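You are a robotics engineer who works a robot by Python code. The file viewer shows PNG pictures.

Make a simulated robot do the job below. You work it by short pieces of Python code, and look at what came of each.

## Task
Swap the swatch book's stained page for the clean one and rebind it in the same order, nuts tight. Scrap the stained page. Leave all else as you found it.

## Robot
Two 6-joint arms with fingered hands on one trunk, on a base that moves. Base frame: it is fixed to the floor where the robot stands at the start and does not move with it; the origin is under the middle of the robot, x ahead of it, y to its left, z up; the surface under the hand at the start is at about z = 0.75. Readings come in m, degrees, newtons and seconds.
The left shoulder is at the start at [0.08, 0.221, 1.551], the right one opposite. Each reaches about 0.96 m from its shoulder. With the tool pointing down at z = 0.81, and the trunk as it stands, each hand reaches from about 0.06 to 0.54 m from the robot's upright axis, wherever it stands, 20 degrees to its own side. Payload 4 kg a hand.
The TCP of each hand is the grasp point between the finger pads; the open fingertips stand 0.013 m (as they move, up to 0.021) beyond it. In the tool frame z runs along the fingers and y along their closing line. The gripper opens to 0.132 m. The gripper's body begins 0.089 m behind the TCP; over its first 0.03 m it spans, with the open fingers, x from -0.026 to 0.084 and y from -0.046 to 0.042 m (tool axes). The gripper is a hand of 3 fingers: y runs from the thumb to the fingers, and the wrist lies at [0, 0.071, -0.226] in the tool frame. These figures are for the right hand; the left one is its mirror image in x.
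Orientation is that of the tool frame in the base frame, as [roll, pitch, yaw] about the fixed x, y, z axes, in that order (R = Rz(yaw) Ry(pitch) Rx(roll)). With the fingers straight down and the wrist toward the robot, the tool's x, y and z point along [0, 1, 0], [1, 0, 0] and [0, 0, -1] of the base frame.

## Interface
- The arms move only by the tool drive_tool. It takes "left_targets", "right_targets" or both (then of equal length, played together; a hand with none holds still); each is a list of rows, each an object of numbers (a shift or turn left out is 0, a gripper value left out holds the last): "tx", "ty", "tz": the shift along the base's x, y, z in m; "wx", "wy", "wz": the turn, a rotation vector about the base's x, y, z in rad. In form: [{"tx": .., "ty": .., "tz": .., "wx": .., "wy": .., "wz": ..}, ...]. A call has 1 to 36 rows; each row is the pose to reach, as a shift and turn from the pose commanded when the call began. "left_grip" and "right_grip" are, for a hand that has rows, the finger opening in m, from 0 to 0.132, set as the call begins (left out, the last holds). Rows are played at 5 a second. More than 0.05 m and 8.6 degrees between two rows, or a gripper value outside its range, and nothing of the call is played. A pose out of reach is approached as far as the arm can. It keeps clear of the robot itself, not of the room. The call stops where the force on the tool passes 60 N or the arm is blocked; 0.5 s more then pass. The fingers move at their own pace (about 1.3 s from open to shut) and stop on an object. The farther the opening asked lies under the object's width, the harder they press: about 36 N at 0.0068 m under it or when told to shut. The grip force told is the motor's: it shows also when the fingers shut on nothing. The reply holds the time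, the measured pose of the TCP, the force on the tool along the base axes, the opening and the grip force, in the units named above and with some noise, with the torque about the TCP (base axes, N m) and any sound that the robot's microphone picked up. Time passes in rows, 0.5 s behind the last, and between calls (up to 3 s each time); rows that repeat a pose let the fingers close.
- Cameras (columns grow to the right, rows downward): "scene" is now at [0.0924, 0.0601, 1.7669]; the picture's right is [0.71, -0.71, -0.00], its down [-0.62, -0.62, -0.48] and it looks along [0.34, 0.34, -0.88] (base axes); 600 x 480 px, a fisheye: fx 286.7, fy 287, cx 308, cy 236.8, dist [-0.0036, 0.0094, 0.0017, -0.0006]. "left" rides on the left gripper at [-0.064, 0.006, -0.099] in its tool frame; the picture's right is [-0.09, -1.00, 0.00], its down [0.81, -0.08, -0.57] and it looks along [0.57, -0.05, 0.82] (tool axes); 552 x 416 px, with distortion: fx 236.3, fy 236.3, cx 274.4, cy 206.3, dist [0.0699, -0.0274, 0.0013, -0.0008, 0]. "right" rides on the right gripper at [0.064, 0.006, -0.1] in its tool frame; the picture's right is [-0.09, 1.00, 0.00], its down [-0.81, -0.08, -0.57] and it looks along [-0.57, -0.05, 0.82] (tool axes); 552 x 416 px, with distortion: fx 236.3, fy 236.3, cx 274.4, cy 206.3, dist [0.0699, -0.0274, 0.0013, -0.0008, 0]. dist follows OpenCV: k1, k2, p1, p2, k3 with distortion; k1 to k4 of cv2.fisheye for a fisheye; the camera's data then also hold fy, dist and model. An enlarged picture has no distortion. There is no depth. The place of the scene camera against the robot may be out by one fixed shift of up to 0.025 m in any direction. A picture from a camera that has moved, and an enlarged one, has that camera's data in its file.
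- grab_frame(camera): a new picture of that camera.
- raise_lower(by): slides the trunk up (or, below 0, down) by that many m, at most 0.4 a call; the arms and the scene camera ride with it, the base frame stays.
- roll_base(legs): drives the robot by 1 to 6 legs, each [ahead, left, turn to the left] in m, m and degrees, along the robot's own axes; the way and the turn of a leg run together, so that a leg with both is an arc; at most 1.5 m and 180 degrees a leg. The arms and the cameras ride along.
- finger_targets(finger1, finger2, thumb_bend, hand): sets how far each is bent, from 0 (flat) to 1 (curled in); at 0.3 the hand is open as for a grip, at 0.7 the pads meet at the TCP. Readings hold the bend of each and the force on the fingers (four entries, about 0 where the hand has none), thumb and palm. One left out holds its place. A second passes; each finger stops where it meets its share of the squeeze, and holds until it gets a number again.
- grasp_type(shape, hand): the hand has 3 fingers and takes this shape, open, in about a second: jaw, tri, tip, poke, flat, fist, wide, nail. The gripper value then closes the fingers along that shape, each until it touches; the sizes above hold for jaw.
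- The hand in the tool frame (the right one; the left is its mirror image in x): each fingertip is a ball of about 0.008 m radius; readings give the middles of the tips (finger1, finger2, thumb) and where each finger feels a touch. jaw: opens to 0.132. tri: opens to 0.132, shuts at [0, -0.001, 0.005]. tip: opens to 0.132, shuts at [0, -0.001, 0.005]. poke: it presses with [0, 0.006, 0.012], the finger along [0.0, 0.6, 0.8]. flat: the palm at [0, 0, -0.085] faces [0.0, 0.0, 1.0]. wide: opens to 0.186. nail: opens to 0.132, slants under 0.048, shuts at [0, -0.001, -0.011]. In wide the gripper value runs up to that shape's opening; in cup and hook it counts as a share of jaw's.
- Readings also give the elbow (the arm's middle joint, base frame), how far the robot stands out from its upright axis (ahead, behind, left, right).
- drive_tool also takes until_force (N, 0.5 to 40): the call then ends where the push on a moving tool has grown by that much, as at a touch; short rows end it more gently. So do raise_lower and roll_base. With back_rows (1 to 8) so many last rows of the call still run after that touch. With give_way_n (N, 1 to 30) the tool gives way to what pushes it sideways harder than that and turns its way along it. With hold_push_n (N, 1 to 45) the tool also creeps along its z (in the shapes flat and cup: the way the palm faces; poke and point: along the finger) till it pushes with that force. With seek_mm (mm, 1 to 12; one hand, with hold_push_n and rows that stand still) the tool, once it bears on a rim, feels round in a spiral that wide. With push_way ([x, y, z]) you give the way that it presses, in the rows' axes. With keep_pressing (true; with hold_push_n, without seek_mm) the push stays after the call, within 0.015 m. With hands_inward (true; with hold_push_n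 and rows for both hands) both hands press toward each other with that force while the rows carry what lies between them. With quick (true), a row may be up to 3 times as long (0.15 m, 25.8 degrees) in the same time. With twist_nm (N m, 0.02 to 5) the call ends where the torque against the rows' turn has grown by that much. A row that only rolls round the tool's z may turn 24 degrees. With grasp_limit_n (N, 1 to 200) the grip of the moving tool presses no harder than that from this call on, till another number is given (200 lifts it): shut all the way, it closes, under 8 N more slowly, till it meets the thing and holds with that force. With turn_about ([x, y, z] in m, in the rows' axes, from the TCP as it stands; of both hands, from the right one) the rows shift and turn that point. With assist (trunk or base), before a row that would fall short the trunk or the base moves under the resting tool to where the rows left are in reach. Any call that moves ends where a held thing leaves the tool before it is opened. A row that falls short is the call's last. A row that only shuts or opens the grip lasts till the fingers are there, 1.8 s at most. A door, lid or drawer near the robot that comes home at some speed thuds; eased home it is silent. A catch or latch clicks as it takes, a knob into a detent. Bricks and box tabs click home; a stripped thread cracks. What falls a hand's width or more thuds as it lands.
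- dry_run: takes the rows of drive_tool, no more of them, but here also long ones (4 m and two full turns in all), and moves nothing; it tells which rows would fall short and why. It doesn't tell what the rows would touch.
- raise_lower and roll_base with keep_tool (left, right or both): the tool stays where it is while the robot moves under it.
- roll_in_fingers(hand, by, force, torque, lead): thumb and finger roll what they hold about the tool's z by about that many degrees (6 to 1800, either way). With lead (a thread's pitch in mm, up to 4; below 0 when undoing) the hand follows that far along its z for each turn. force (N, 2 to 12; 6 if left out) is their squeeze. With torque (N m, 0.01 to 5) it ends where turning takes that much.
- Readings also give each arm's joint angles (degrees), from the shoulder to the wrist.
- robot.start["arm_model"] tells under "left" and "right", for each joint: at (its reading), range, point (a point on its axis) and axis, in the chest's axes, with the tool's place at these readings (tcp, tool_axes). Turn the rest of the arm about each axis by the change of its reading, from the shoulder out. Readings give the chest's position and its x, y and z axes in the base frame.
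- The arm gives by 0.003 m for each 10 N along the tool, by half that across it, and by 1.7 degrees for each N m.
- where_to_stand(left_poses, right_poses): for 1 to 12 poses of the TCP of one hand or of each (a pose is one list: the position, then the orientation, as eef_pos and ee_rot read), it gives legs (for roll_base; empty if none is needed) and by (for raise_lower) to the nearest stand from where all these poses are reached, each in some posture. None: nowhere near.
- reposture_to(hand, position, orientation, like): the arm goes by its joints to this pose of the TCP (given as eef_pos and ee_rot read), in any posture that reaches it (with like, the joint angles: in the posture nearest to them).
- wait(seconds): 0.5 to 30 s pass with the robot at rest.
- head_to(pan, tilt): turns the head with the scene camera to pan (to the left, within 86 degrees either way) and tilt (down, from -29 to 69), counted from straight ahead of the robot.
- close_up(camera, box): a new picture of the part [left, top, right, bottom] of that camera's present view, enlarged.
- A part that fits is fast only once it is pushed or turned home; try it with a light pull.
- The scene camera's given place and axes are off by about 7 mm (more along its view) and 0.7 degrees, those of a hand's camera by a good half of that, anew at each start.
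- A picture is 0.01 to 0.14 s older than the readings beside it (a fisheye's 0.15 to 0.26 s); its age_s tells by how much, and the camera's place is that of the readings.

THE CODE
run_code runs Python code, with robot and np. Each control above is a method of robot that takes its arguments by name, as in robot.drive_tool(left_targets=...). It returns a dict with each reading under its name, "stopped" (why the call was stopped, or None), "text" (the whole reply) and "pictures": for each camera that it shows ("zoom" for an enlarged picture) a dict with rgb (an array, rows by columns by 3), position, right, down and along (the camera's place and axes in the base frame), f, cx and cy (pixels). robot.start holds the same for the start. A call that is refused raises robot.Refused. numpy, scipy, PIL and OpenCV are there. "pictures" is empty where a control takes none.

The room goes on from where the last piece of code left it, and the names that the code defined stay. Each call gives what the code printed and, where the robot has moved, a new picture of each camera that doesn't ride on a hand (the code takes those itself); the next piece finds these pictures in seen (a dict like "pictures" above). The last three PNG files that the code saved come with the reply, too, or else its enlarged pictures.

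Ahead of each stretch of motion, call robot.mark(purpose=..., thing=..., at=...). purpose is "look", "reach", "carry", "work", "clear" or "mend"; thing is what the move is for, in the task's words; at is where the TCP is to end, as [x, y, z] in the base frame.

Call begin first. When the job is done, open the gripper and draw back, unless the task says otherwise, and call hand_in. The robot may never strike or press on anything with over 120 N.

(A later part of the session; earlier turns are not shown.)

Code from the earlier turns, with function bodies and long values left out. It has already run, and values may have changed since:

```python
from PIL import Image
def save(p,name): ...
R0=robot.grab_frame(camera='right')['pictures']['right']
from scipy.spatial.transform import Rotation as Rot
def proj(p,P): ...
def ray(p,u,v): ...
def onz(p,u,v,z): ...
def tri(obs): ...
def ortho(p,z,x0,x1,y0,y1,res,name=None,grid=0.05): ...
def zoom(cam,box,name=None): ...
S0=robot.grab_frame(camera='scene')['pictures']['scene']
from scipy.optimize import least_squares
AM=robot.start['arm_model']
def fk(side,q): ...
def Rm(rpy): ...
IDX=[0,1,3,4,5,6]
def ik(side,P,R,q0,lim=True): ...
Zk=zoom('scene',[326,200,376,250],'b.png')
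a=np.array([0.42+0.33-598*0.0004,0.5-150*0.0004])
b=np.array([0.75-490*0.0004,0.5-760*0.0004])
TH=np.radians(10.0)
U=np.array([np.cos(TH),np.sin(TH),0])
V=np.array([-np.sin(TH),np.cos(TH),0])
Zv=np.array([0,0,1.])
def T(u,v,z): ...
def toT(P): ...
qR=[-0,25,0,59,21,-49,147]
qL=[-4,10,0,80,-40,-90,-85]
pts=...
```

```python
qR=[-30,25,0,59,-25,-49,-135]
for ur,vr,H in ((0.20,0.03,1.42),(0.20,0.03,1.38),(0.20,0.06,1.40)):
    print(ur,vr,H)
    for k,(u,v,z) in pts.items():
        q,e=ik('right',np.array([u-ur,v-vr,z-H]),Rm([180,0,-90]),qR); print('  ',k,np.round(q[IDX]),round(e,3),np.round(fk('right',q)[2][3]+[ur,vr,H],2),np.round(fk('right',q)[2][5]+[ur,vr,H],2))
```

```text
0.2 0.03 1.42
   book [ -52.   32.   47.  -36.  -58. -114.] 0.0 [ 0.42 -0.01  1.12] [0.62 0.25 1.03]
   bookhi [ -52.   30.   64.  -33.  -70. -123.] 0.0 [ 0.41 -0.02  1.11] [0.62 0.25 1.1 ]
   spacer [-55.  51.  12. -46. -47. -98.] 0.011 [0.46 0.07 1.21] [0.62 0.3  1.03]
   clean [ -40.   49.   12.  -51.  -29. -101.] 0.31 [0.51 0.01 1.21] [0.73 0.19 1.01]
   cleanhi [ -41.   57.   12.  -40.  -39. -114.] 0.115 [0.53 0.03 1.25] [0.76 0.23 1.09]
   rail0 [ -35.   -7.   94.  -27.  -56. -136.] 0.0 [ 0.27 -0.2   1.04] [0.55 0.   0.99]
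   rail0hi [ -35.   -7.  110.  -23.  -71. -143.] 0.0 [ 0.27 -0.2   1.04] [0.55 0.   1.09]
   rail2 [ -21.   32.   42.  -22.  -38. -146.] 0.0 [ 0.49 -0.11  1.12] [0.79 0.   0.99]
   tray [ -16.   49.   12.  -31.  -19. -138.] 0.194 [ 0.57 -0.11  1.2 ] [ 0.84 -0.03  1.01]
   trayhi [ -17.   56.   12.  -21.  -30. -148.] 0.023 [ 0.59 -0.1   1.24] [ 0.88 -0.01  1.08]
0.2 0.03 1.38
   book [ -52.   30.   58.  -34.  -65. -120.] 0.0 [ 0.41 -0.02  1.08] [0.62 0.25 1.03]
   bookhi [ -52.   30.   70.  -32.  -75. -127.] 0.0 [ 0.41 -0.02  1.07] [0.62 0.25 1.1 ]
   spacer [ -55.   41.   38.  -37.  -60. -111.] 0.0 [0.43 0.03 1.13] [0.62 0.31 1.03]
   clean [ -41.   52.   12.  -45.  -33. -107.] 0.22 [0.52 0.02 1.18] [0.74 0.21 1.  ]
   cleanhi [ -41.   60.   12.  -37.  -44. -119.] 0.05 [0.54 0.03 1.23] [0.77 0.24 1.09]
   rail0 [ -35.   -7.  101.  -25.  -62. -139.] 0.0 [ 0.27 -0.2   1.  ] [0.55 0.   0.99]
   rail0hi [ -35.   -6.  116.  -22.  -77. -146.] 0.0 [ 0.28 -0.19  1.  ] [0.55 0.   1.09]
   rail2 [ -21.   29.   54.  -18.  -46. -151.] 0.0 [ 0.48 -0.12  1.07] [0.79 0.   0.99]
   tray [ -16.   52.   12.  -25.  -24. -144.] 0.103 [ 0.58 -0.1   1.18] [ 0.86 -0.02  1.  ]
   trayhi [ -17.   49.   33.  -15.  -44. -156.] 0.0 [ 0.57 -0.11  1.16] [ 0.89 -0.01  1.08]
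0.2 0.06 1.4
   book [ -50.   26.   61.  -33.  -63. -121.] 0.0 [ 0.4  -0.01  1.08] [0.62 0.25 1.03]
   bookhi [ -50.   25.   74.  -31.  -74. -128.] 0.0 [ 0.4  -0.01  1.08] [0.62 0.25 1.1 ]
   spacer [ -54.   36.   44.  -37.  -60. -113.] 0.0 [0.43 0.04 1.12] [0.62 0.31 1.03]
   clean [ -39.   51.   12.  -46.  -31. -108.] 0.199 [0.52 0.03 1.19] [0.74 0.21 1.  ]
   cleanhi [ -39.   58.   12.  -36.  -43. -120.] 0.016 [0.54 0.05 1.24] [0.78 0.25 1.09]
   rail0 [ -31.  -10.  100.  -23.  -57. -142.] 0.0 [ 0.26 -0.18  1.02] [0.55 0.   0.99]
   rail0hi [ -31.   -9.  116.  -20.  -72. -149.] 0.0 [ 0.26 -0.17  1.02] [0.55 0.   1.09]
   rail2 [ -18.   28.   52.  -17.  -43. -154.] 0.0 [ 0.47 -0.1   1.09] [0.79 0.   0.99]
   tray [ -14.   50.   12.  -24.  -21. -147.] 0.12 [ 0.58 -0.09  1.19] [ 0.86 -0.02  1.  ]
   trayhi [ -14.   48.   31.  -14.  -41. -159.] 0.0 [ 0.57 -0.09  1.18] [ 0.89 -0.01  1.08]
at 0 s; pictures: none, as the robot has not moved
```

```python
for ur,vr,H in ((0.22,0.07,1.33),(0.22,0.07,1.30),(0.22,0.09,1.32),(0.22,0.06,1.27)):
    print(ur,vr,H)
    for k,(u,v,z) in pts.items():
        q,e=ik('right',np.array([u-ur,v-vr,z-H]),Rm([180,0,-90]),qR); print('  ',k,np.round(q[IDX]),round(e,3),np.round(fk('right',q)[2][3]+[ur,vr,H],2),np.round(fk('right',q)[2][5]+[ur,vr,H],2))
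    for yaw in (0,-15,-30,-45,-60,210,240):
        o=[]
        for P in ((0.674,0.305,0.82),(0.674,0.305,0.90),(0.68,0.40,0.76),(0.70,0.48,0.88)):
            q,e=ik('left',np.array([P[0]-ur,P[1]-vr,P[2]-H]),Rm([180,0,yaw]),qL if yaw<90 else [10,8,0,70,39,-87,70]); o.append(str(np.round(q[IDX]))+' %.2f'%e)
        print('   L',yaw,*o)
```

```text
rail0hi [ -31.   -9.  128.  -20.  -84. -153.] 0.0 [ 0.28 -0.16  0.95] [0.55 0.   1.09]
   rail2 [ -17.   21.   74.  -13.  -58. -160.] 0.0 [ 0.46 -0.1   1.  ] [0.79 0.   0.99]
   tray [ -14.   41.   42.  -12.  -45. -161.] 0.0 [ 0.56 -0.09  1.07] [ 0.89 -0.01  1.  ]
   trayhi [ -14.   39.   59.  -10.  -59. -164.] 0.0 [ 0.55 -0.09  1.06] [ 0.89 -0.01  1.08]
   L 0 [  -8.    2.  109.  -43. -111.  -98.] 0.00 [  -8.    3.  120.  -46. -115. -108.] 0.10 [   6.    1.  100.  -40.  -95. -102.] 0.00 [  17.   10.  109.  -39. -103. -121.] 0.00
   L -15 [  -8.   -1.  113.  -41. -102. -109.] 0.00 [  -8.    4.  121.  -44. -112. -119.] 0.00 [   7.   -2.  103.  -37.  -85. -114.] 0.00 [  18.    8.  112.  -33.  -95. -133.] 0.00
   L -30 [  -8.   -4.  115.  -36.  -93. -121.] 0.00 [  -7.    1.  124.  -38. -104. -129.] 0.00 [   8.   -4.  106.  -31.  -76. -128.] 0.00 [  19.    6.  115.  -25.  -89. -146.] 0.00
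   L -45 [  -6.   -6.  118.  -30.  -85. -134.] 0.00 [  -6.   -1.  127.  -30.  -97. -141.] 0.00 [  10.   -6.  108.  -23.  -69. -143.] 0.00 [  22.    5.  116.  -15.  -84. -160.] 0.00
   L -60 [  -3.   -8.  120.  -21.  -78. -148.] 0.00 [  -3.   -3.  129.  -21.  -91. -154.] 0.00 [  13.   -8.  109.  -12.  -63. -162.] 0.00 [  23.    4.  117.   -6.  -81. -172.] 0.05
   L 210 [ 13.  -3. 114.  38. -96. 117.] 0.00 [  13.    2.  124.   40. -107.  126.] 0.00 [ 26.   1. 100.  40. -96. 100.] 0.00 [  34.   14.  104.   45. -114.  106.] 0.00
   L 240 [  9.  -8. 119.  24. -80. 143.] 0.00 [  9.  -2. 128.  24. -93. 149.] 0.00 [ 24.  -4. 106.  32. -78. 125.] 0.00 [ 33.   9. 111.  35. -98. 129.] 0.00
0.22 0.07 1.3
   book [ -51.   23.   83.  -30.  -80. -130.] 0.0 [ 0.41 -0.01  0.97] [0.62 0.25 1.03]
   bookhi [ -51.   25.   91.  -30.  -89. -136.] 0.0 [ 0.42 -0.    0.98] [0.62 0.25 1.1 ]
   spacer [ -55.   30.   72.  -32.  -78. -125.] 0.0 [0.42 0.03 0.99] [0.62 0.31 1.03]
   clean [ -40.   46.   37.  -30.  -55. -129.] 0.0 [0.52 0.04 1.07] [0.78 0.25 0.99]
   cleanhi [ -40.   44.   57.  -26.  -70. -138.] 0.0 [0.52 0.03 1.06] [0.78 0.25 1.09]
   rail0 [ -31.  -12.  119.  -20.  -73. -149.] 0.0 [ 0.26 -0.17  0.93] [0.55 0.   0.99]
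   rail0hi [ -31.   -7.  131.  -19.  -89. -155.] 0.0 [ 0.29 -0.16  0.92] [0.55 0.   1.09]
   rail2 [ -17.   21.   79.  -12.  -62. -161.] 0.0 [ 0.46 -0.1   0.97] [0.79 0.   0.99]
   tray [ -14.   40.   50.  -11.  -51. -162.] 0.0 [ 0.56 -0.09  1.04] [ 0.89 -0.01  1.  ]
   trayhi [ -14.   40.   63.  -10.  -64. -165.] 0.0 [ 0.56 -0.09  1.04] [ 0.89 -0.01  1.08]
   L 0 [  -8.    3.  113.  -44. -115. -102.] 0.00 [  -8.    4.  124.  -47. -115. -111.] 0.16 [   6.    1.  105.  -40.  -99. -105.] 0.00 [  17.   12.  112.  -40. -106. -125.] 0.00
   L -15 [  -8.    0.  116.  -42. -106. -113.] 0.00 [  -8.    6.  125.  -45. -115. -122.] 0.02 [   7.   -1.  108.  -37.  -89. -117.] 0.00 [  18.   10.  115.  -33.  -99. -136.] 0.00
   L -30 [  -7.   -2.  119.  -37.  -97. -124.] 0.00 [  -7.    4.  127.  -39. -109. -133.] 0.00 [   8.   -4.  110.  -31.  -81. -130.] 0.00 [  19.    8.  118.  -25.  -93. -148.] 0.00
   L -45 [  -6.   -5.  122.  -30.  -89. -136.] 0.00 [  -6.    2.  130.  -31. -102. -144.] 0.00 [  10.   -6.  112.  -22.  -73. -145.] 0.00 [  22.    7.  119.  -15.  -89. -161.] 0.00
   L -60 [  -3.   -7.  123.  -21.  -83. -150.] 0.00 [  -3.   -0.  132.  -21.  -96. -156.] 0.00 [  13.   -7.  113.  -11.  -68. -163.] 0.00 [  23.    6.  120.   -6.  -86. -172.] 0.06
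   L 210 [  13.   -1.  118.   39. -100.  120.] 0.00 [  13.    5.  126.   41. -111.  129.] 0.00 [  26.    2.  104.   41. -100.  103.] 0.00 [  34.   15.  108.   46. -115.  110.] 0.04
   L 240 [  9.  -6. 123.  24. -85. 146.] 0.00 [  9.   0. 131.  24. -98. 152.] 0.00 [ 24.  -3. 110.  32. -82. 128.] 0.00 [  33.   11.  114.   36. -102.  132.] 0.00
0.22 0.09 1.32
   book [ -50.   20.   84.  -30.  -77. -131.] 0.0 [ 0.4  -0.01  0.98] [0.62 0.25 1.03]
   bookhi [ -50.   22.   92.  -29.  -87. -136.] 0.0 [0.41 0.   0.99] [0.62 0.25 1.1 ]
   spacer [ -53.   27.   73.  -32.  -76. -125.] 0.0 [0.42 0.03 1.  ] [0.62 0.31 1.03]
   clean [ -38.   43.   39.  -30.  -53. -130.] 0.0 [0.52 0.04 1.07] [0.78 0.25 0.99]
   cleanhi [ -38.   41.   59.  -25.  -69. -139.] 0.0 [0.51 0.04 1.06] [0.78 0.25 1.09]
   rail0 [ -28.  -14.  118.  -19.  -68. -151.] 0.0 [ 0.25 -0.16  0.95] [0.55 0.   0.99]
   rail0hi [ -28.  -10.  131.  -18.  -84. -156.] 0.0 [ 0.27 -0.15  0.94] [0.55 0.   1.09]
   rail2 [ -15.   20.   77.  -11.  -59. -163.] 0.0 [ 0.46 -0.09  0.98] [0.79 0.   0.99]
   tray [ -12.   39.   47.  -10.  -48. -164.] 0.0 [ 0.56 -0.08  1.05] [ 0.89 -0.01  1.  ]
   trayhi [ -12.   38.   62.   -9.  -61. -167.] 0.0 [ 0.55 -0.08  1.05] [ 0.89 -0.01  1.08]
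   L 0 [ -11.    3.  110.  -44. -114.  -97.] 0.00 [ -11.    3.  122.  -46. -115. -106.] 0.15 [   3.    1.  102.  -40.  -98. -101.] 0.00 [  14.   10.  111.  -40. -106. -121.] 0.00
   L -15 [ -11.   -0.  113.  -42. -105. -108.] 0.00 [ -11.    5.  122.  -45. -115. -118.] 0.01 [   4.   -2.  105.  -37.  -89. -113.] 0.00 [  15.    8.  114.  -34.  -98. -132.] 0.00
   L -30 [ -11.   -3.  116.  -38.  -96. -119.] 0.00 [ -11.    2.  125.  -39. -107. -128.] 0.00 [   5.   -5.  108.  -32.  -80. -126.] 0.00 [  17.    6.  117.  -26.  -91. -145.] 0.00
   L -45 [  -9.   -5.  119.  -31.  -88. -132.] 0.00 [  -9.    0.  128.  -32. -100. -139.] 0.00 [   7.   -7.  110.  -25.  -72. -141.] 0.00 [  19.    4.  119.  -16.  -86. -158.] 0.00
   L -60 [  -7.   -7.  121.  -23.  -81. -146.] 0.00 [  -7.   -2.  130.  -23.  -94. -152.] 0.00 [  10.   -8.  111.  -14.  -66. -158.] 0.00 [  21.    4.  120.   -6.  -84. -172.] 0.02
   L 210 [ 10.  -3. 116.  37. -96. 120.] 0.00 [  10.    2.  125.   39. -107.  129.] 0.00 [ 24.  -0. 103.  40. -96. 103.] 0.00 [  32.   13.  107.   45. -114.  109.] 0.00
   L 240 [  6.  -7. 121.  22. -80. 147.] 0.00 [  6.  -2. 130.  22. -93. 153.] 0.00 [ 21.  -5. 108.  31. -78. 129.] 0.00 [ 31.   8. 114.  35. -98. 132.] 0.00
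0.22 0.06 1.27
   book [ -52.   25.   85.  -30.  -83. -132.] 0.0 [ 0.41 -0.01  0.95] [0.62 0.25 1.03]
   bookhi [ -52.   28.   92.  -30.  -92. -137.] 0.0 [0.43 0.   0.96] [0.62 0.25 1.1 ]
   spacer [ -55.   32.   73.  -32.  -81. -127.] 0.0 [0.43 0.03 0.97] [0.62 0.31 1.03]
   clean [ -40.   46.   42.  -29.  -59. -131.] 0.0 [0.52 0.03 1.04] [0.78 0.25 0.99]
   cleanhi [ -40.   46.   58.  -26.  -73. -139.] 0.0 [0.52 0.03 1.04] [0.78 0.25 1.09]
   rail0 [ -33.  -10.  123.  -21.  -78. -149.] 0.0 [ 0.27 -0.18  0.89] [0.55 0.   0.99]
   rail0hi [ -33.   -4.  134.  -20.  -95. -155.] 0.0 [ 0.31 -0.15  0.89] [0.55 0.   1.09]
   rail2 [ -18.   23.   82.  -13.  -67. -161.] 0.0 [ 0.47 -0.11  0.94] [0.79 0.   0.99]
   tray [ -14.   40.   55.  -11.  -56. -163.] 0.0 [ 0.56 -0.1   1.01] [ 0.89 -0.01  1.  ]
   trayhi [ -14.   41.   66.  -10.  -68. -165.] 0.0 [ 0.56 -0.09  1.01] [ 0.89 -0.01  1.08]
   L 0 [  -7.    3.  117.  -45. -115. -106.] 0.05 [  -7.    5.  128.  -49. -115. -116.] 0.21 [   7.    2.  109.  -40. -101. -109.] 0.00 [  18.   15.  114.  -40. -109. -129.] 0.00
   L -15 [  -7.    2.  120.  -42. -109. -117.] 0.00 [  -7.    7.  128.  -46. -115. -127.] 0.07 [   8.   -0.  112.  -36.  -93. -121.] 0.00 [  19.   13.  117.  -33. -103. -139.] 0.00
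   L -30 [  -6.   -1.  123.  -37. -101. -128.] 0.00 [  -6.    7.  130.  -39. -112. -137.] 0.00 [  10.   -3.  114.  -30.  -84. -134.] 0.00 [  21.   11.  119.  -24.  -97. -151.] 0.00
   L -45 [  -4.   -3.  125.  -29.  -93. -140.] 0.00 [  -4.    5.  132.  -30. -106. -148.] 0.00 [  12.   -4.  116.  -21.  -77. -149.] 0.00 [  23.   10.  121.  -14.  -93. -164.] 0.00
   L -60 [  -2.   -5.  127.  -20.  -87. -154.] 0.00 [  -2.    3.  134.  -20. -101. -159.] 0.00 [  15.   -6.  117.  -10.  -73. -165.] 0.00 [  25.    9.  122.   -5.  -91. -172.] 0.09
   L 210 [  14.    1.  121.   40. -105.  122.] 0.00 [  14.    7.  128.   43. -115.  132.] 0.01 [  28.    3.  107.   42. -104.  106.] 0.00 [  36.   16.  111.   47. -115.  112.] 0.11
   L 240 [ 11.  -4. 126.  25. -90. 146.] 0.00 [  11.    4.  133.   26. -104.  153.] 0.00 [ 26.  -2. 113.  32. -87. 130.] 0.00 [  35.   14.  115.   37. -106.  134.] 0.00
at 0 s; pictures: none, as the robot has not moved
```

```python
ST=dict(robot.start)
def show(r,keys=None):
    global ST
    ST=r
    print('t',r['t'],'stopped:',r['stopped'])
    for s in ('left','right'):
        if keys and s not in keys: continue
        print(s[0].upper(),'T',toT(r[s+'_eef_pos']),'rot',r[s+'_ee_rot'],'F',r[s+'_wrist_force'],'M',r[s+'_ft_torque'],'w',r[s+'_grip_width'],'gf',r[s+'_finger_force'],'q',r[s+'_joint angles'])
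goal=T(0.22,0.07,0)[:2]-np.array([0.0023,-0.001]); dth=np.radians(10.3); h=np.radians(-0.3)+dth/2
al=np.array([[np.cos(h),np.sin(h)],[-np.sin(h),np.cos(h)]])@goal/(np.sin(dth/2)/(dth/2))
print(al)
robot.mark(purpose='reach',thing='swatch book',at=T(0.62,0.577,0.90).tolist())
r=robot.roll_base(legs=[[float(al[0]),float(al[1]),10.3]]); print(r['text'])
r=robot.head_to(pan=12,tilt=58); show(r)
```

```text
[0.2109 0.0908]
t: 2.7
left_eef_pos: [0.5029, 0.6808, 0.9011]
left_ee_rot: [-179.9, 0.1, 100.4]
left_wrist_force: [0.5, 0.3, 0.1]
left_ft_torque: [-0.01, 0.02, -0.01]
left_grip_width: 0.1322
left_finger_force: 0.0
left_shape: jaw
left_bend: [0.3, 0.3, 0.3]
left_finger forces: [0.0, 0.1, 0.0, 0.0, 0.0, 0.0]
left_fingertips: [[-0.0121, 0.0745, 0.0044], [0.0118, 0.0745, 0.0053], [0.0, -0.0754, 0.0028]]
left_joint angles: [36.2, 17.0, 0.0, 66.6, -24.9, -115.4, -40.6]
left_elbow: [0.3391, 0.4474, 1.2021]
right_eef_pos: [0.7381, 0.2911, 0.9962]
right_ee_rot: [-179.9, 0.0, 100.5]
right_wrist_force: [0.4, -0.4, -0.2]
right_ft_torque: [-0.01, -0.03, 0.02]
right_grip_width: 0.1318
right_finger_force: 0.0
right_shape: jaw
right_bend: [0.3, 0.3, 0.3]
right_finger forces: [0.1, 0.0, 0.0, 0.0, 0.0, 0.0]
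right_fingertips: [[0.0121, 0.0735, 0.0061], [-0.0129, 0.0741, 0.0057], [0.0004, -0.0747, 0.0038]]
right_joint angles: [-28.7, 45.6, 0.0, 35.2, 20.0, -115.7, 31.7]
right_elbow: [0.5497, 0.0942, 1.3119]
trunk travel left (down, up): [-0.804, 0.036]
robot x, y, heading: [0.2032, 0.1097, 10.4]
stands out: [0.698, 0.29, 0.563, 0.316]
chest position: [0.205, 0.1113, 1.55]
chest axes: [[0.9832, 0.1828, -0.0022], [-0.1828, 0.9832, -0.0013], [0.0019, 0.0016, 1.0]]
head pan, tilt: [45.0, 61.3]
t 4.1 stopped: None
L T [0.6146 0.5845 0.8981] rot [-179.9, 0.1, 100.4] F [0.0, -0.9, 0.4] M [0.0, 0.03, 0.01] w 0.1322 gf 0.0 q [36.2, 17.1, 0.0, 66.4, -24.8, -115.3, -40.5]
R T [0.778  0.1589 0.9959] rot [-179.9, 0.0, 100.5] F [0.1, 0.5, -0.6] M [0.01, -0.02, 0.02] w 0.1318 gf 0.1 q [-28.7, 45.7, 0.0, 35.0, 20.0, -115.6, 31.7]
at 4 s; pictures: scene
```

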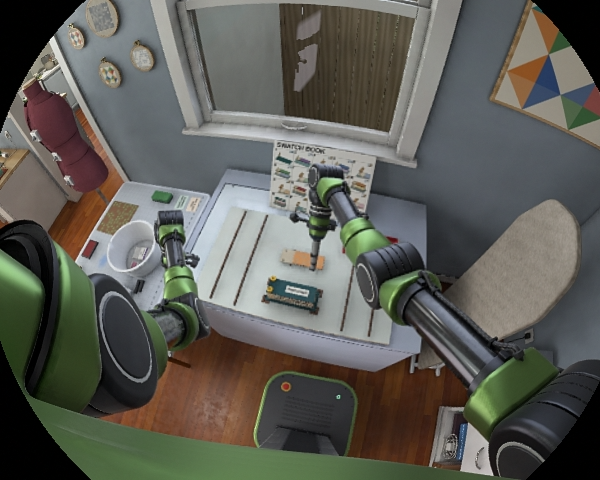

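```python
S1=seen['scene']
Zk1=zoom('scene',[258,262,328,332],'a.png'); Zw1=zoom('scene',[190,190,410,360],'b.png'); Zs=zoom('scene',[95,200,185,290],'c.png')
print(toT(S1['position']))
```

```text
[0.3372 0.0949 1.7716]
at 4 s; pictures: a.png, b.png, c.png
```

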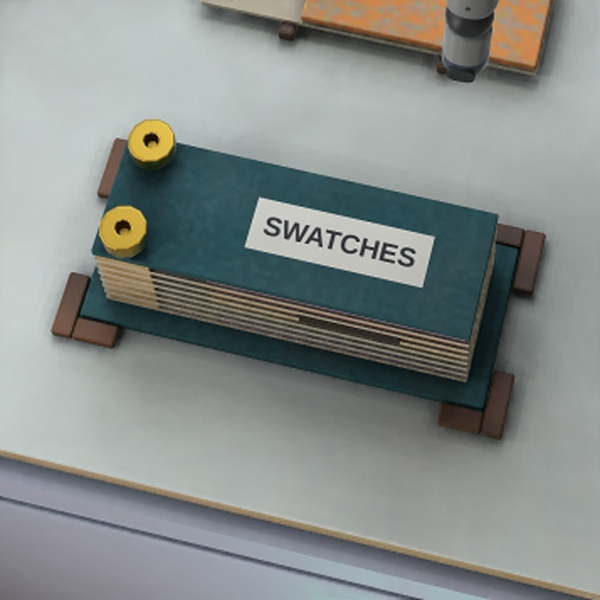

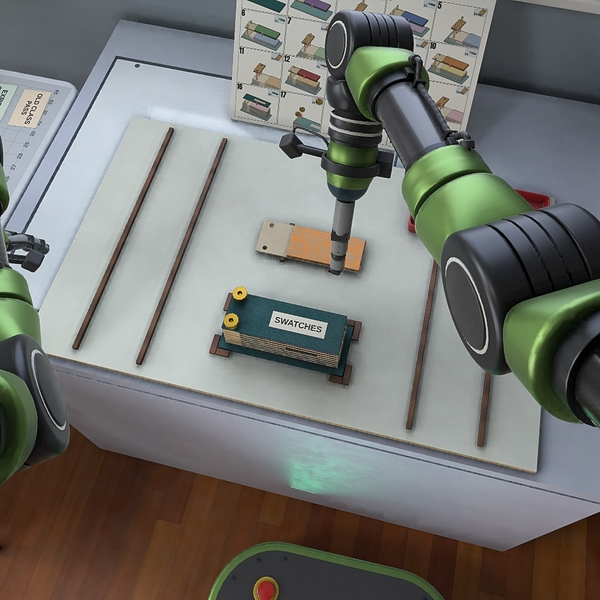

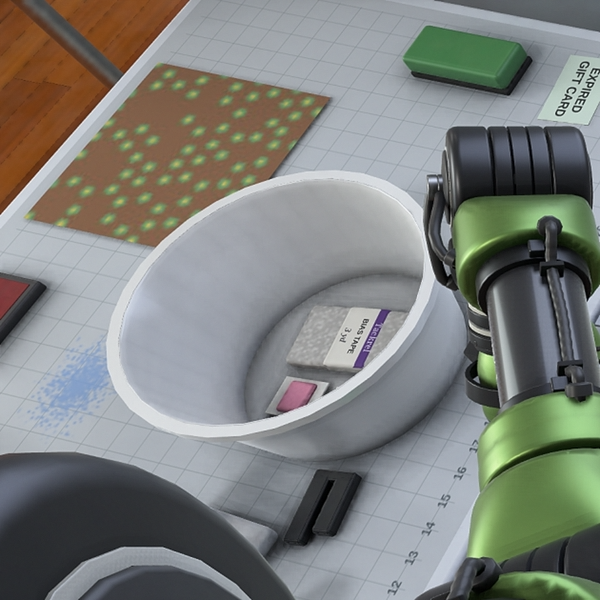

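```python
pairs={'nutfar':((230,150),(151.5,140.5)),'nutnear':((185,207),(123,227)),'coverFR':((508,314),(498,214)),'coverNR':((446,404),(471,338)),'coverNL':((149,224),(93,253)),
'baseNL':((115,295),(79,315)),'baseNR':((429,480),(484,407)),'labelNL':((280,264),(245,246)),'labelFR':((447,311),(434,237))}
for k,(a,b) in pairs.items():
    X,e=tri([(Zk,*a),(Zk1,*b)]); print(k,toT(X),e)
from scipy.spatial.transform import Slerp
def RT(yaw,pitch=0,roll=0):  # table-frame yaw; roll about u, pitch about v
    return Rot.from_rotvec(U*np.radians(roll)).as_matrix()@Rot.from_rotvec(V*np.radians(pitch)).as_matrix()@Rm([180,0,yaw+10])
CMD={s:(np.array(ST[s+'_eef_pos']),Rm(ST[s+'_ee_rot'])) for s in ('left','right')}
def mkrows(side,poses):
    P0,R0_=CMD[side]; rows=[]
    for P,R in poses:
        d=P-P0; w=Rot.from_matrix(R@R0_.T).as_rotvec()
        rows.append(dict(tx=float(d[0]),ty=float(d[1]),tz=float(d[2]),wx=float(w[0]),wy=float(w[1]),wz=float(w[2])))
    return rows
n=24
s=np.linspace(0,1,n+1)[1:]
pl0=toT(CMD['left'][0]); pr0=toT(CMD['right'][0])
pl1=np.array([0.665,0.36,0.895]); pr1=np.array([0.66,-0.03,0.90])
Lp=[(T(*(pl0+(pl1-pl0)*t)),RT(90.4-120.4*t)) for t in s]
Rp=[(T(*(pr0+(pr1-pr0)*t)),RT(90.5+179.5*t)) for t in s]
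r=robot.dry_run(left_targets=mkrows('left',Lp),right_targets=mkrows('right',Rp)); print(r['text'])
```

```text
nutfar [0.7041 0.2997 0.8448] [array([-0.5, -0. ]), array([ 0.7, -0.1])]
nutnear [0.6618 0.3    0.8459] [array([-1. , -0.2]), array([ 1.3, -0. ])]
coverFR [0.7107 0.1427 0.8271] [array([-0.5,  0.1]), array([ 0.6, -0.1])]
coverNR [0.6557 0.1437 0.8167] [array([0.5, 0.4]), array([-0.6, -0.1])]
coverNL [0.6529 0.3134 0.8297] [array([-0.3,  0.1]), array([ 0.4, -0.1])]
baseNL [0.6456 0.3254 0.7611] [array([-2.7, -1.1]), array([3.5, 0.1])]
baseNR [0.6418 0.1344 0.7677] [array([1.6, 0.7]), array([-1.8, -0.1])]
labelNL [0.6716 0.2488 0.8271] [array([-1. , -0.2]), array([ 1.2, -0.1])]
labelFR [0.6923 0.1676 0.8315] [array([-1.1, -0.2]), array([ 1.3, -0.1])]
right hand would fall short: row 1, 2, 3, 4, 5, 6, 7, 8, 9, 10, 11, 12, 13, 14, 15, 16, 17, 18, 19, 20, 21, 22, 23 (row 1: joint 5 at its end (1 is at the shoulder); short by 0.008 m and 6.0 degrees; another posture of the arm reaches the last pose; with assist the robot looks for a place from which the rows are in reach)
left fingertips at the last pose, as now bent (base frame): [[0.554, 0.402, 0.893], [0.577, 0.394, 0.893], [0.616, 0.538, 0.894]]
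right fingertips at the last pose, as now bent (base frame): [[0.584, 0.059, 0.897], [0.58, 0.083, 0.897], [0.728, 0.097, 0.898]]
at 4 s; pictures: scene
```

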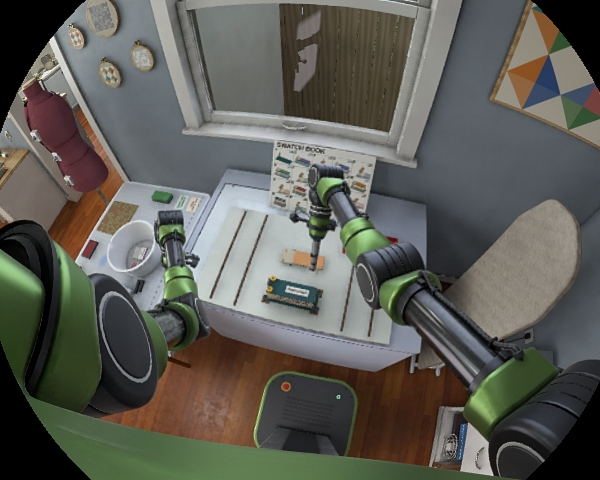

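```python
def chest(r=None):
    r=r or ST; return np.array(r['chest position']),np.array(r['chest axes']).T
def ikw(side,P,R,q0=None):
    c,A=chest(); return ik(side,A.T@(P-c),A.T@R,ST[side+'_joint angles'] if q0 is None else q0)
def fkw(side,q):
    c,A=chest(); p,R,_=fk(side,q); return c+A@p,A@R
q0=np.array(ST['right_joint angles']); print(toT(fkw('right',q0)[0]),pr0)
pr1=np.array([0.66,-0.03,0.91])
q1,e=ikw('right',T(*pr1),RT(270),qR); print(q1,e)
n=26; s=np.linspace(0,1,n+1)[1:]; ss=0.5*s+0.5*(3*s**2-2*s**3)
Rp=[]
for t in ss:
    P,R=fkw('right',q0+(q1-q0)*t); Rp.append((P,R))
off=CMD['right'][0]-fkw('right',q0)[0]
Rp=[(P+off*(1-t),R) for (P,R),t in zip(Rp,ss)]; Rp[-1]=(T(*pr1),RT(270))
for P,R in Rp[::3]: print(toT(P),Rot.from_matrix(R).as_euler('xyz',degrees=True))
pl1=np.array([0.662,0.300,0.905])
Lp=[(T(*(pl0+(pl1-pl0)*t)),RT(90.4-90.4*t)) for t in ss]
print(max(np.degrees(Rot.from_matrix(a[1]@b[1].T).magnitude()) for a,b in zip(Rp,Rp[1:])))
r=robot.dry_run(left_targets=mkrows('left',Lp),right_targets=mkrows('right',Rp)); print(r['text'])
```

```text
[0.7756 0.1571 0.9983] [0.778  0.1589 0.9959]
[ -21.6845  -10.1922    0.       99.8381  -17.6815  -53.1534 -151.8045] 7.654280718116701e-10
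[0.7812 0.1617 0.9891] [178.2029  -2.3736 103.1509]
[0.7907 0.1717 0.9666] [169.821  -10.0848 115.5414]
[0.7926 0.1796 0.9475] [157.0121 -14.3768 135.3162]
[0.7786 0.1781 0.934 ] [144.2016 -10.637  160.038 ]
[0.7482 0.1605 0.9221] [ 138.5994    0.1213 -174.3326]
[0.7116 0.1244 0.9092] [ 143.5537   11.211  -148.0264]
[0.6821 0.0747 0.8992] [ 156.4209   15.4452 -121.1859]
[0.6659 0.0227 0.8983] [169.6964  11.0181 -98.4424]
[ 0.6604 -0.0195  0.9065] [178.2625   2.6164 -83.3371]
9.52918713222384
every row is in reach
left fingertips at the last pose, as now bent (base frame): [[0.599, 0.333, 0.903], [0.623, 0.337, 0.903], [0.585, 0.482, 0.904]]
right fingertips at the last pose, as now bent (base frame): [[0.584, 0.059, 0.907], [0.58, 0.083, 0.907], [0.728, 0.097, 0.908]]
at 4 s; pictures: scene
```

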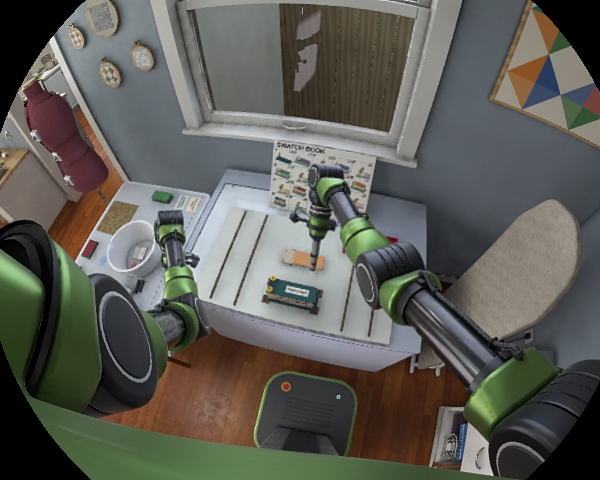

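```python
def ik_soft(side,P,R,q0,m6=111):
    c,A=chest(); Pc=A.T@(P-c); Rc=A.T@R
    m=AM[side]; lo=np.array([m['range'][i][0] for i in IDX],float);hi=np.array([m['range'][i][1] for i in IDX],float); lo[4]=-m6; lo[2]=14
    def full(x):
        q=np.zeros(7);q[IDX]=x;return q
    def f(x):
        p,r,_=fk(side,full(x)); return np.r_[(p-Pc)*50,Rot.from_matrix(r@Rc.T).as_rotvec()]
    s_=least_squares(f,np.clip(np.array(q0,float)[IDX],lo+.01,hi-.01),bounds=(lo,hi)); return full(s_.x)
n=28; s=np.linspace(0,1,n+1)[1:]; ss=0.75*s+0.25*(3*s**2-2*s**3)
Rp=[];q=q0.copy()
for i,t in enumerate(ss):
    tp=1-(1-t)**1.6
    P=T(*(pr0+(pr1-pr0)*tp)); q=ik_soft('right',P,RT(90.5+179.5*t),q,m6=max(111,114-i)); Rp.append((P,fkw('right',q)[1]))
Rp[-1]=(T(*pr1),RT(270))
print('max tilt',max(np.degrees(np.arccos(-R[2,2])) for P,R in Rp),'max step',max(np.degrees(Rot.from_matrix(a[1]@b[1].T).magnitude()) for a,b in zip([CMD['right']]+Rp,Rp)))
Lp=[(T(*(pl0+(pl1-pl0)*t)),RT(90.4-90.4*t)) for t in ss]
r=robot.dry_run(left_targets=mkrows('left',Lp),right_targets=mkrows('right',Rp)); print(r['text'])
def drive(left=None,right=None,**kw):
    a={}
    if left is not None: a['left_targets']=mkrows('left',left)
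    if right is not None: a['right_targets']=mkrows('right',right)
    r=robot.drive_tool(**a,**kw)
    for s_,ps in (('left',left),('right',right)):
        if ps is None: continue
        CMD[s_]=(ps[-1][0].copy(),ps[-1][1].copy())
        if r['stopped'] or any(k in kw for k in('hold_push_n','give_way_n')):
            CMD[s_]=(np.array(r[s_+'_eef_pos']),Rm(r[s_+'_ee_rot']))
    show(r,[s_ for s_,ps in (('left',left),('right',right)) if ps is not None])
    return r
if 'every row' in r['text']:
    robot.mark(purpose='reach',thing='near nut',at=T(*pl1).tolist())
    r=robot.grasp_type(shape='tip',hand='left'); show(r,['left'])
    r=drive(left=Lp,right=Rp,left_grip=0.045,right_grip=0.085); print(r['text'])
```

```text
code15:15: RuntimeWarning: invalid value encountered in arccos
  print('max tilt',max(np.degrees(np.arccos(-R[2,2])) for P,R in Rp),'max step',max(np.degrees(Rot.from_matrix(a[1]@b[1].T).magnitude()) for a,b in zip([CMD['right']]+Rp,Rp)))
max tilt 82.16642447422498 max step 83.39042178096204
right hand would fall short: row 4, 6, 7, 8, 9, 10, 11, 12, 13, 14 (row 4: joint 5 at its end (1 is at the shoulder); short by 0.012 m and 10.0 degrees; another posture of the arm reaches the last pose; with assist the robot looks for a place from which the rows are in reach)
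left fingertips at the last pose, as now bent (base frame): [[0.599, 0.333, 0.903], [0.623, 0.337, 0.903], [0.585, 0.482, 0.904]]
right fingertips at the last pose, as now bent (base frame): [[0.584, 0.059, 0.907], [0.58, 0.083, 0.907], [0.728, 0.097, 0.908]]
at 4 s; pictures: scene
```

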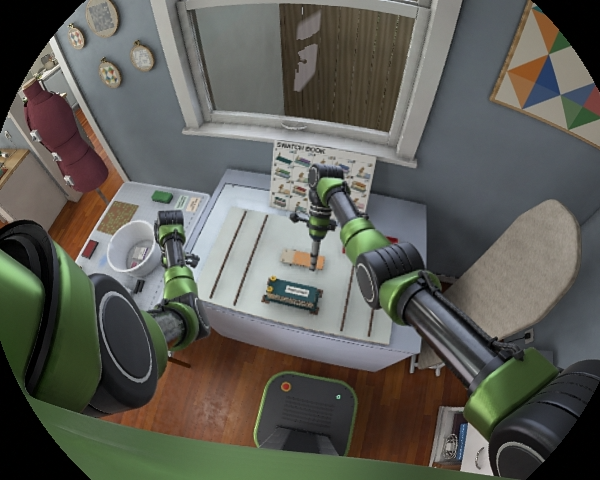

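```python
def bez(ps,t):
    ps=[np.array(p,float) for p in ps]
    while len(ps)>1: ps=[a+(b-a)*t for a,b in zip(ps,ps[1:])]
    return ps[0]
pr1=np.array([0.70,-0.04,0.90])
for ctrl in ([pr0,(0.78,0.10,0.88),(0.78,0.0,0.89),pr1],[pr0,(0.79,0.12,0.88),(0.80,0.02,0.89),pr1],[pr0,(0.76,0.12,0.88),(0.74,0.02,0.89),pr1]):
    q=q0.copy(); o=[]
    for t in ss:
        p=bez(ctrl,t); ty=t**1.15
        q,e=ik('right',chest()[1].T@(T(*p)-chest()[0]),chest()[1].T@RT(90.5+179.5*ty),q); o.append((round(q[3]),round(q[5]),round(e,2)))
    print(o)
```

```text
[(28, -112, np.float64(0.0)), (22, -110, np.float64(0.0)), (12, -105, np.float64(0.0)), (12, -104, np.float64(0.01)), (12, -104, np.float64(0.02)), (12, -103, np.float64(0.03)), (12, -103, np.float64(0.03)), (12, -102, np.float64(0.03)), (12, -100, np.float64(0.02)), (12, -99, np.float64(0.01)), (3, -92, np.float64(0.0)), (2, -90, np.float64(0.02)), (2, -88, np.float64(0.04)), (2, -85, np.float64(0.07)), (2, -83, np.float64(0.11)), (2, -80, np.float64(0.15)), (2, -78, np.float64(0.19)), (2, -75, np.float64(0.23)), (2, -71, np.float64(0.28)), (2, -68, np.float64(0.33)), (2, -65, np.float64(0.38)), (2, -61, np.float64(0.42)), (2, -58, np.float64(0.47)), (2, -54, np.float64(0.52)), (2, -51, np.float64(0.56)), (2, -47, np.float64(0.6)), (2, -44, np.float64(0.64)), (2, -41, np.float64(0.68))]
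[(26, -111, np.float64(0.0)), (13, -105, np.float64(0.0)), (12, -104, np.float64(0.02)), (12, -104, np.float64(0.03)), (12, -103, np.float64(0.04)), (12, -103, np.float64(0.05)), (12, -102, np.float64(0.06)), (12, -101, np.float64(0.06)), (12, -99, np.float64(0.06)), (12, -98, np.float64(0.05)), (12, -96, np.float64(0.03)), (12, -94, np.float64(0.02)), (3, -87, np.float64(0.0)), (2, -84, np.float64(0.03)), (2, -82, np.float64(0.06)), (2, -79, np.float64(0.1)), (2, -77, np.float64(0.14)), (2, -74, np.float64(0.19)), (2, -71, np.float64(0.24)), (2, -67, np.float64(0.29)), (2, -64, np.float64(0.34)), (2, -61, np.float64(0.39)), (2, -57, np.float64(0.45)), (2, -54, np.float64(0.5)), (2, -50, np.float64(0.55)), (2, -47, np.float64(0.59)), (2, -44, np.float64(0.64)), (2, -41, np.float64(0.68))]
[(28, -112, np.float64(0.0)), (24, -111, np.float64(0.0)), (18, -108, np.float64(0.0)), (12, -105, np.float64(0.0)), (12, -104, np.float64(0.01)), (12, -104, np.float64(0.01)), (12, -103, np.float64(0.01)), (12, -102, np.float64(0.01)), (17, -104, np.float64(0.0)), (25, -106, np.float64(0.0)), (31, -106, np.float64(0.0)), (37, -106, np.float64(0.0)), (42, -105, np.float64(0.0)), (47, -103, np.float64(0.0)), (52, -101, np.float64(0.0)), (57, -98, np.float64(0.0)), (62, -94, np.float64(0.0)), (66, -90, np.float64(0.0)), (70, -86, np.float64(0.0)), (74, -81, np.float64(0.0)), (77, -77, np.float64(0.0)), (81, -72, np.float64(0.0)), (83, -67, np.float64(0.0)), (86, -63, np.float64(0.0)), (88, -59, np.float64(0.0)), (90, -55, np.float64(0.0)), (92, -53, np.float64(0.0)), (93, -51, np.float64(0.0))]
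at 4 s; pictures: none, as the robot has not moved
```

```python
ctrl=[pr0,(0.745,0.12,0.885),(0.735,0.02,0.90),pr1]
q=q0.copy(); o=[];Rp=[]
for t in ss:
    p=bez(ctrl,t); ty=t**1.05
    q,e=ikw('right',T(*p),RT(90.5+179.5*ty),q); o.append((round(q[3]),round(q[5]),round(float(e),2))); Rp.append((T(*p),RT(90.5+179.5*ty)))
print(o)
print('max step',max(np.degrees(Rot.from_matrix(a[1]@b[1].T).magnitude()) for a,b in zip([CMD['right']]+Rp,Rp)))
r=robot.dry_run(left_targets=mkrows('left',Lp),right_targets=mkrows('right',Rp)); print(r['text'])
if 'every row' in r['text']:
    robot.mark(purpose='reach',thing='near nut',at=T(*pl1).tolist())
    r=robot.grasp_type(shape='tip',hand='left'); show(r,['left'])
    r=drive(left=Lp,right=Rp,left_grip=0.045,right_grip=0.085); print(r['text'])
```

```text
[(29, -113, 0.0), (26, -112, 0.0), (23, -111, 0.0), (21, -110, 0.0), (20, -109, 0.0), (21, -109, 0.0), (23, -109, 0.0), (27, -110, 0.0), (31, -110, 0.0), (36, -110, 0.0), (40, -109, 0.0), (45, -108, 0.0), (49, -106, 0.0), (54, -103, 0.0), (58, -100, 0.0), (62, -97, 0.0), (66, -93, 0.0), (70, -89, 0.0), (74, -84, 0.0), (77, -80, 0.0), (80, -75, 0.0), (83, -71, 0.0), (85, -66, 0.0), (87, -62, 0.0), (89, -59, 0.0), (91, -55, 0.0), (92, -53, 0.0), (93, -51, 0.0)]
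max step 7.3271122958555335
every row is in reach
left fingertips at the last pose, as now bent (base frame): [[0.599, 0.333, 0.903], [0.623, 0.337, 0.903], [0.585, 0.482, 0.904]]
right fingertips at the last pose, as now bent (base frame): [[0.625, 0.056, 0.897], [0.621, 0.08, 0.897], [0.77, 0.094, 0.898]]
t 5.0 stopped: None
L T [0.6147 0.5844 0.898 ] rot [-179.9, 0.1, 100.4] F [-0.5, 0.6, 0.6] M [-0.01, 0.01, 0.02] w 0.1322 gf 0.1 q [36.2, 17.1, 0.0, 66.4, -24.8, -115.3, -40.5]
t 11.2 stopped: None
L T [0.6589 0.2976 0.9075] rot [180.0, 0.2, 10.1] F [-0.5, 0.1, 0.3] M [-0.03, 0.02, 0.0] w 0.0442 gf 0.0 q [-11.1, -1.6, 0.0, 91.0, -39.4, -96.4, -81.5]
R T [ 0.7018 -0.0421  0.9017] rot [-179.9, 0.1, -80.0] F [0.6, 0.1, 0.6] M [-0.04, 0.0, 0.03] w 0.0846 gf 0.1 q [-17.2, -5.3, 0.0, 94.1, -14.6, -50.9, -157.0]
t: 11.2
left_eef_pos: [0.5972, 0.4075, 0.9075]
left_ee_rot: [180.0, 0.2, 10.1]
left_wrist_force: [-0.5, 0.1, 0.3]
left_ft_torque: [-0.03, 0.02, 0.0]
left_grip_width: 0.0442
left_finger_force: 0.0
left_shape: tip
left_bend: [0.57, 0.57, 0.57]
left_finger forces: [0.0, 0.0, 0.1, 0.0, 0.1, 0.0]
left_fingertips: [[-0.0128, 0.0301, 0.005], [0.0124, 0.0295, 0.0048], [-0.0001, -0.0312, 0.0043]]
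left_joint angles: [-11.1, -1.6, 0.0, 91.0, -39.4, -96.4, -81.5]
left_elbow: [0.268, 0.3418, 1.1783]
right_eef_pos: [0.6984, 0.0804, 0.9017]
right_ee_rot: [-179.9, 0.1, -80.0]
right_wrist_force: [0.6, 0.1, 0.6]
right_ft_torque: [-0.04, 0.0, 0.03]
right_grip_width: 0.0846
right_finger_force: 0.1
right_shape: jaw
right_bend: [0.44, 0.44, 0.44]
right_finger forces: [0.1, 0.1, 0.0, 0.0, 0.1, 0.1]
right_fingertips: [[0.011, 0.0498, 0.0039], [-0.0117, 0.0499, 0.005], [0.0002, -0.0523, 0.0043]]
right_joint angles: [-17.2, -5.3, 0.0, 94.1, -14.6, -50.9, -157.0]
right_elbow: [0.3246, -0.0901, 1.1715]
left joints allow a turn about the tool's z of: [80.0, -30.0]
right joints allow a turn about the tool's z of: [120.0, -10.0]
trunk travel left (down, up): [-0.804, 0.036]
robot x, y, heading: [0.2031, 0.1096, 10.4]
stands out: [0.558, 0.29, 0.305, 0.311]
chest position: [0.205, 0.1102, 1.5504]
chest axes: [[0.9831, 0.1828, -0.0015], [-0.1828, 0.9831, 0.0001], [0.0015, 0.0002, 1.0]]
head pan, tilt: [12.0, 58.0]
at 11 s; pictures: scene
```

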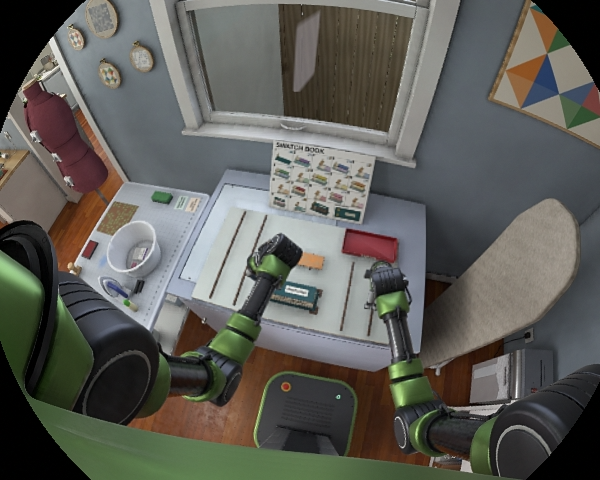

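```python
def grab(cam,name=None):
    r=robot.grab_frame(camera=cam); p=r['pictures'][cam]
    if name: save(p,name)
    return p
L1=grab('left','a.png'); R1=grab('right','b.png'); Zt=zoom('scene',[330,210,410,290],'c.png')
for i in range(3):
    r=robot.grab_frame(camera='left'); print(r.get('left_eef_pos'),r.get('left_ee_rot'),r['pictures']['left']['position'])
```

```text
None None [0.5361 0.3928 1.007 ]
None None [0.5361 0.3928 1.007 ]
None None [0.5361 0.3928 1.007 ]
at 11 s; pictures: a.png, b.png, c.png
```

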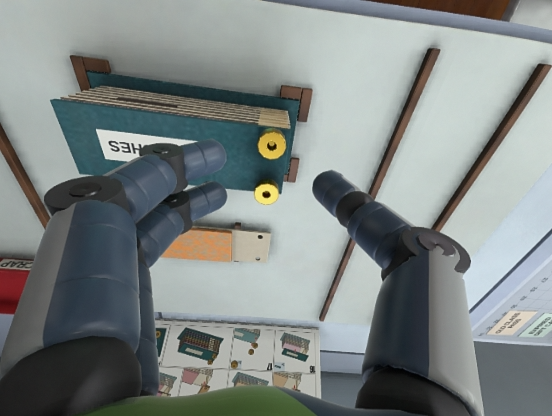

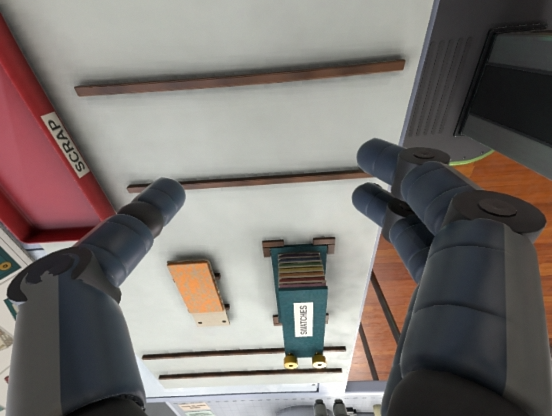

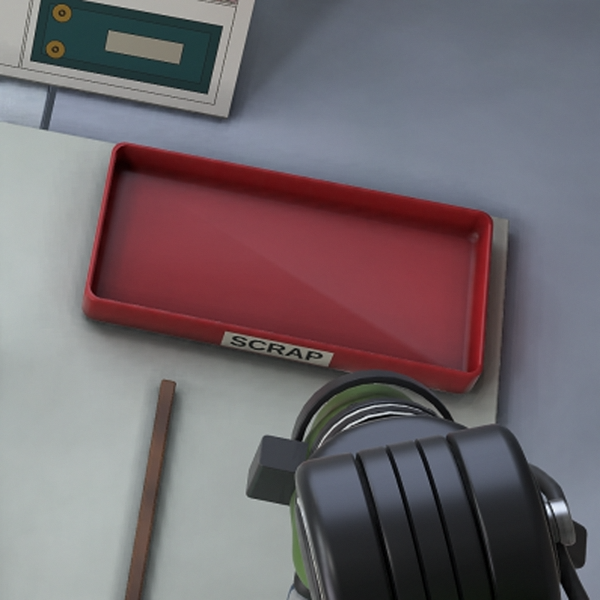

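```python
ZL1=zoom('left',[215,100,325,210],'a.png'); ZR1=zoom('right',[245,232,355,380],'b.png'); ZL2=zoom('left',[45,40,255,180],'c.png')
for p in (ZL1,ZR1): print(p['f'],p['rgb'].shape,toT(p['position']))
```

```text
906.6 (417, 552, 3) [0.5962 0.2937 1.007 ]
690.0 (417, 552, 3) [ 0.6927 -0.1062  1.0022]
at 11 s; pictures: a.png, b.png, c.png
```

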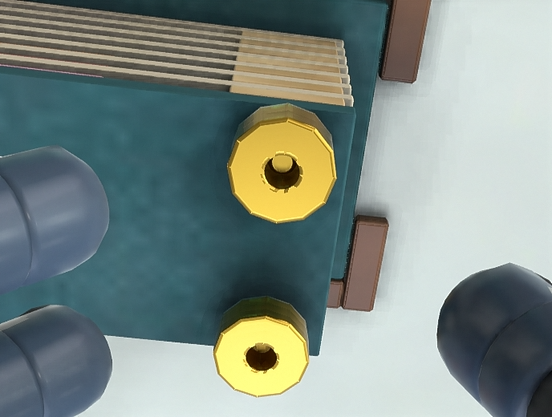

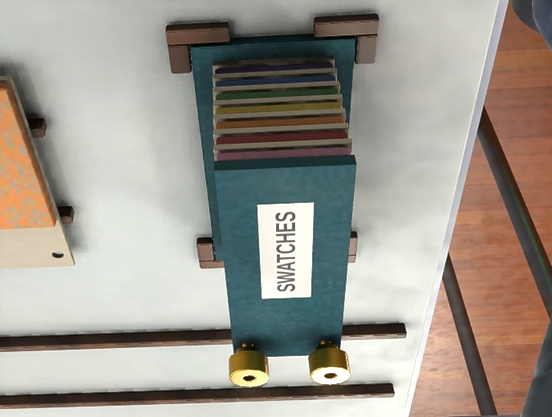

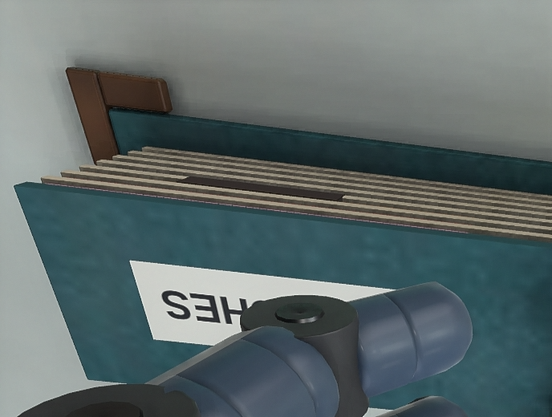

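```python
ZR2=zoom('right',[278,340,334,380]); ZR3=zoom('right',[268,238,340,298]); ZL3=zoom('left',[245,115,300,170]); ZL4=zoom('left',[240,168,292,215])
def big(p,name,k=2,rot=False):
    im=Image.fromarray(p['rgb']).resize((p['rgb'].shape[1]*k,p['rgb'].shape[0]*k),Image.BICUBIC)
    im.save(name)
big(ZR2,'a.png');big(ZR3,'b.png');big(ZL3,'c.png')
print(ZR2['f'],ZR3['f'],ZL3['f'])
```

```text
2383.3 1665.7 1814.5
at 11 s; pictures: a.png, b.png, c.png
```

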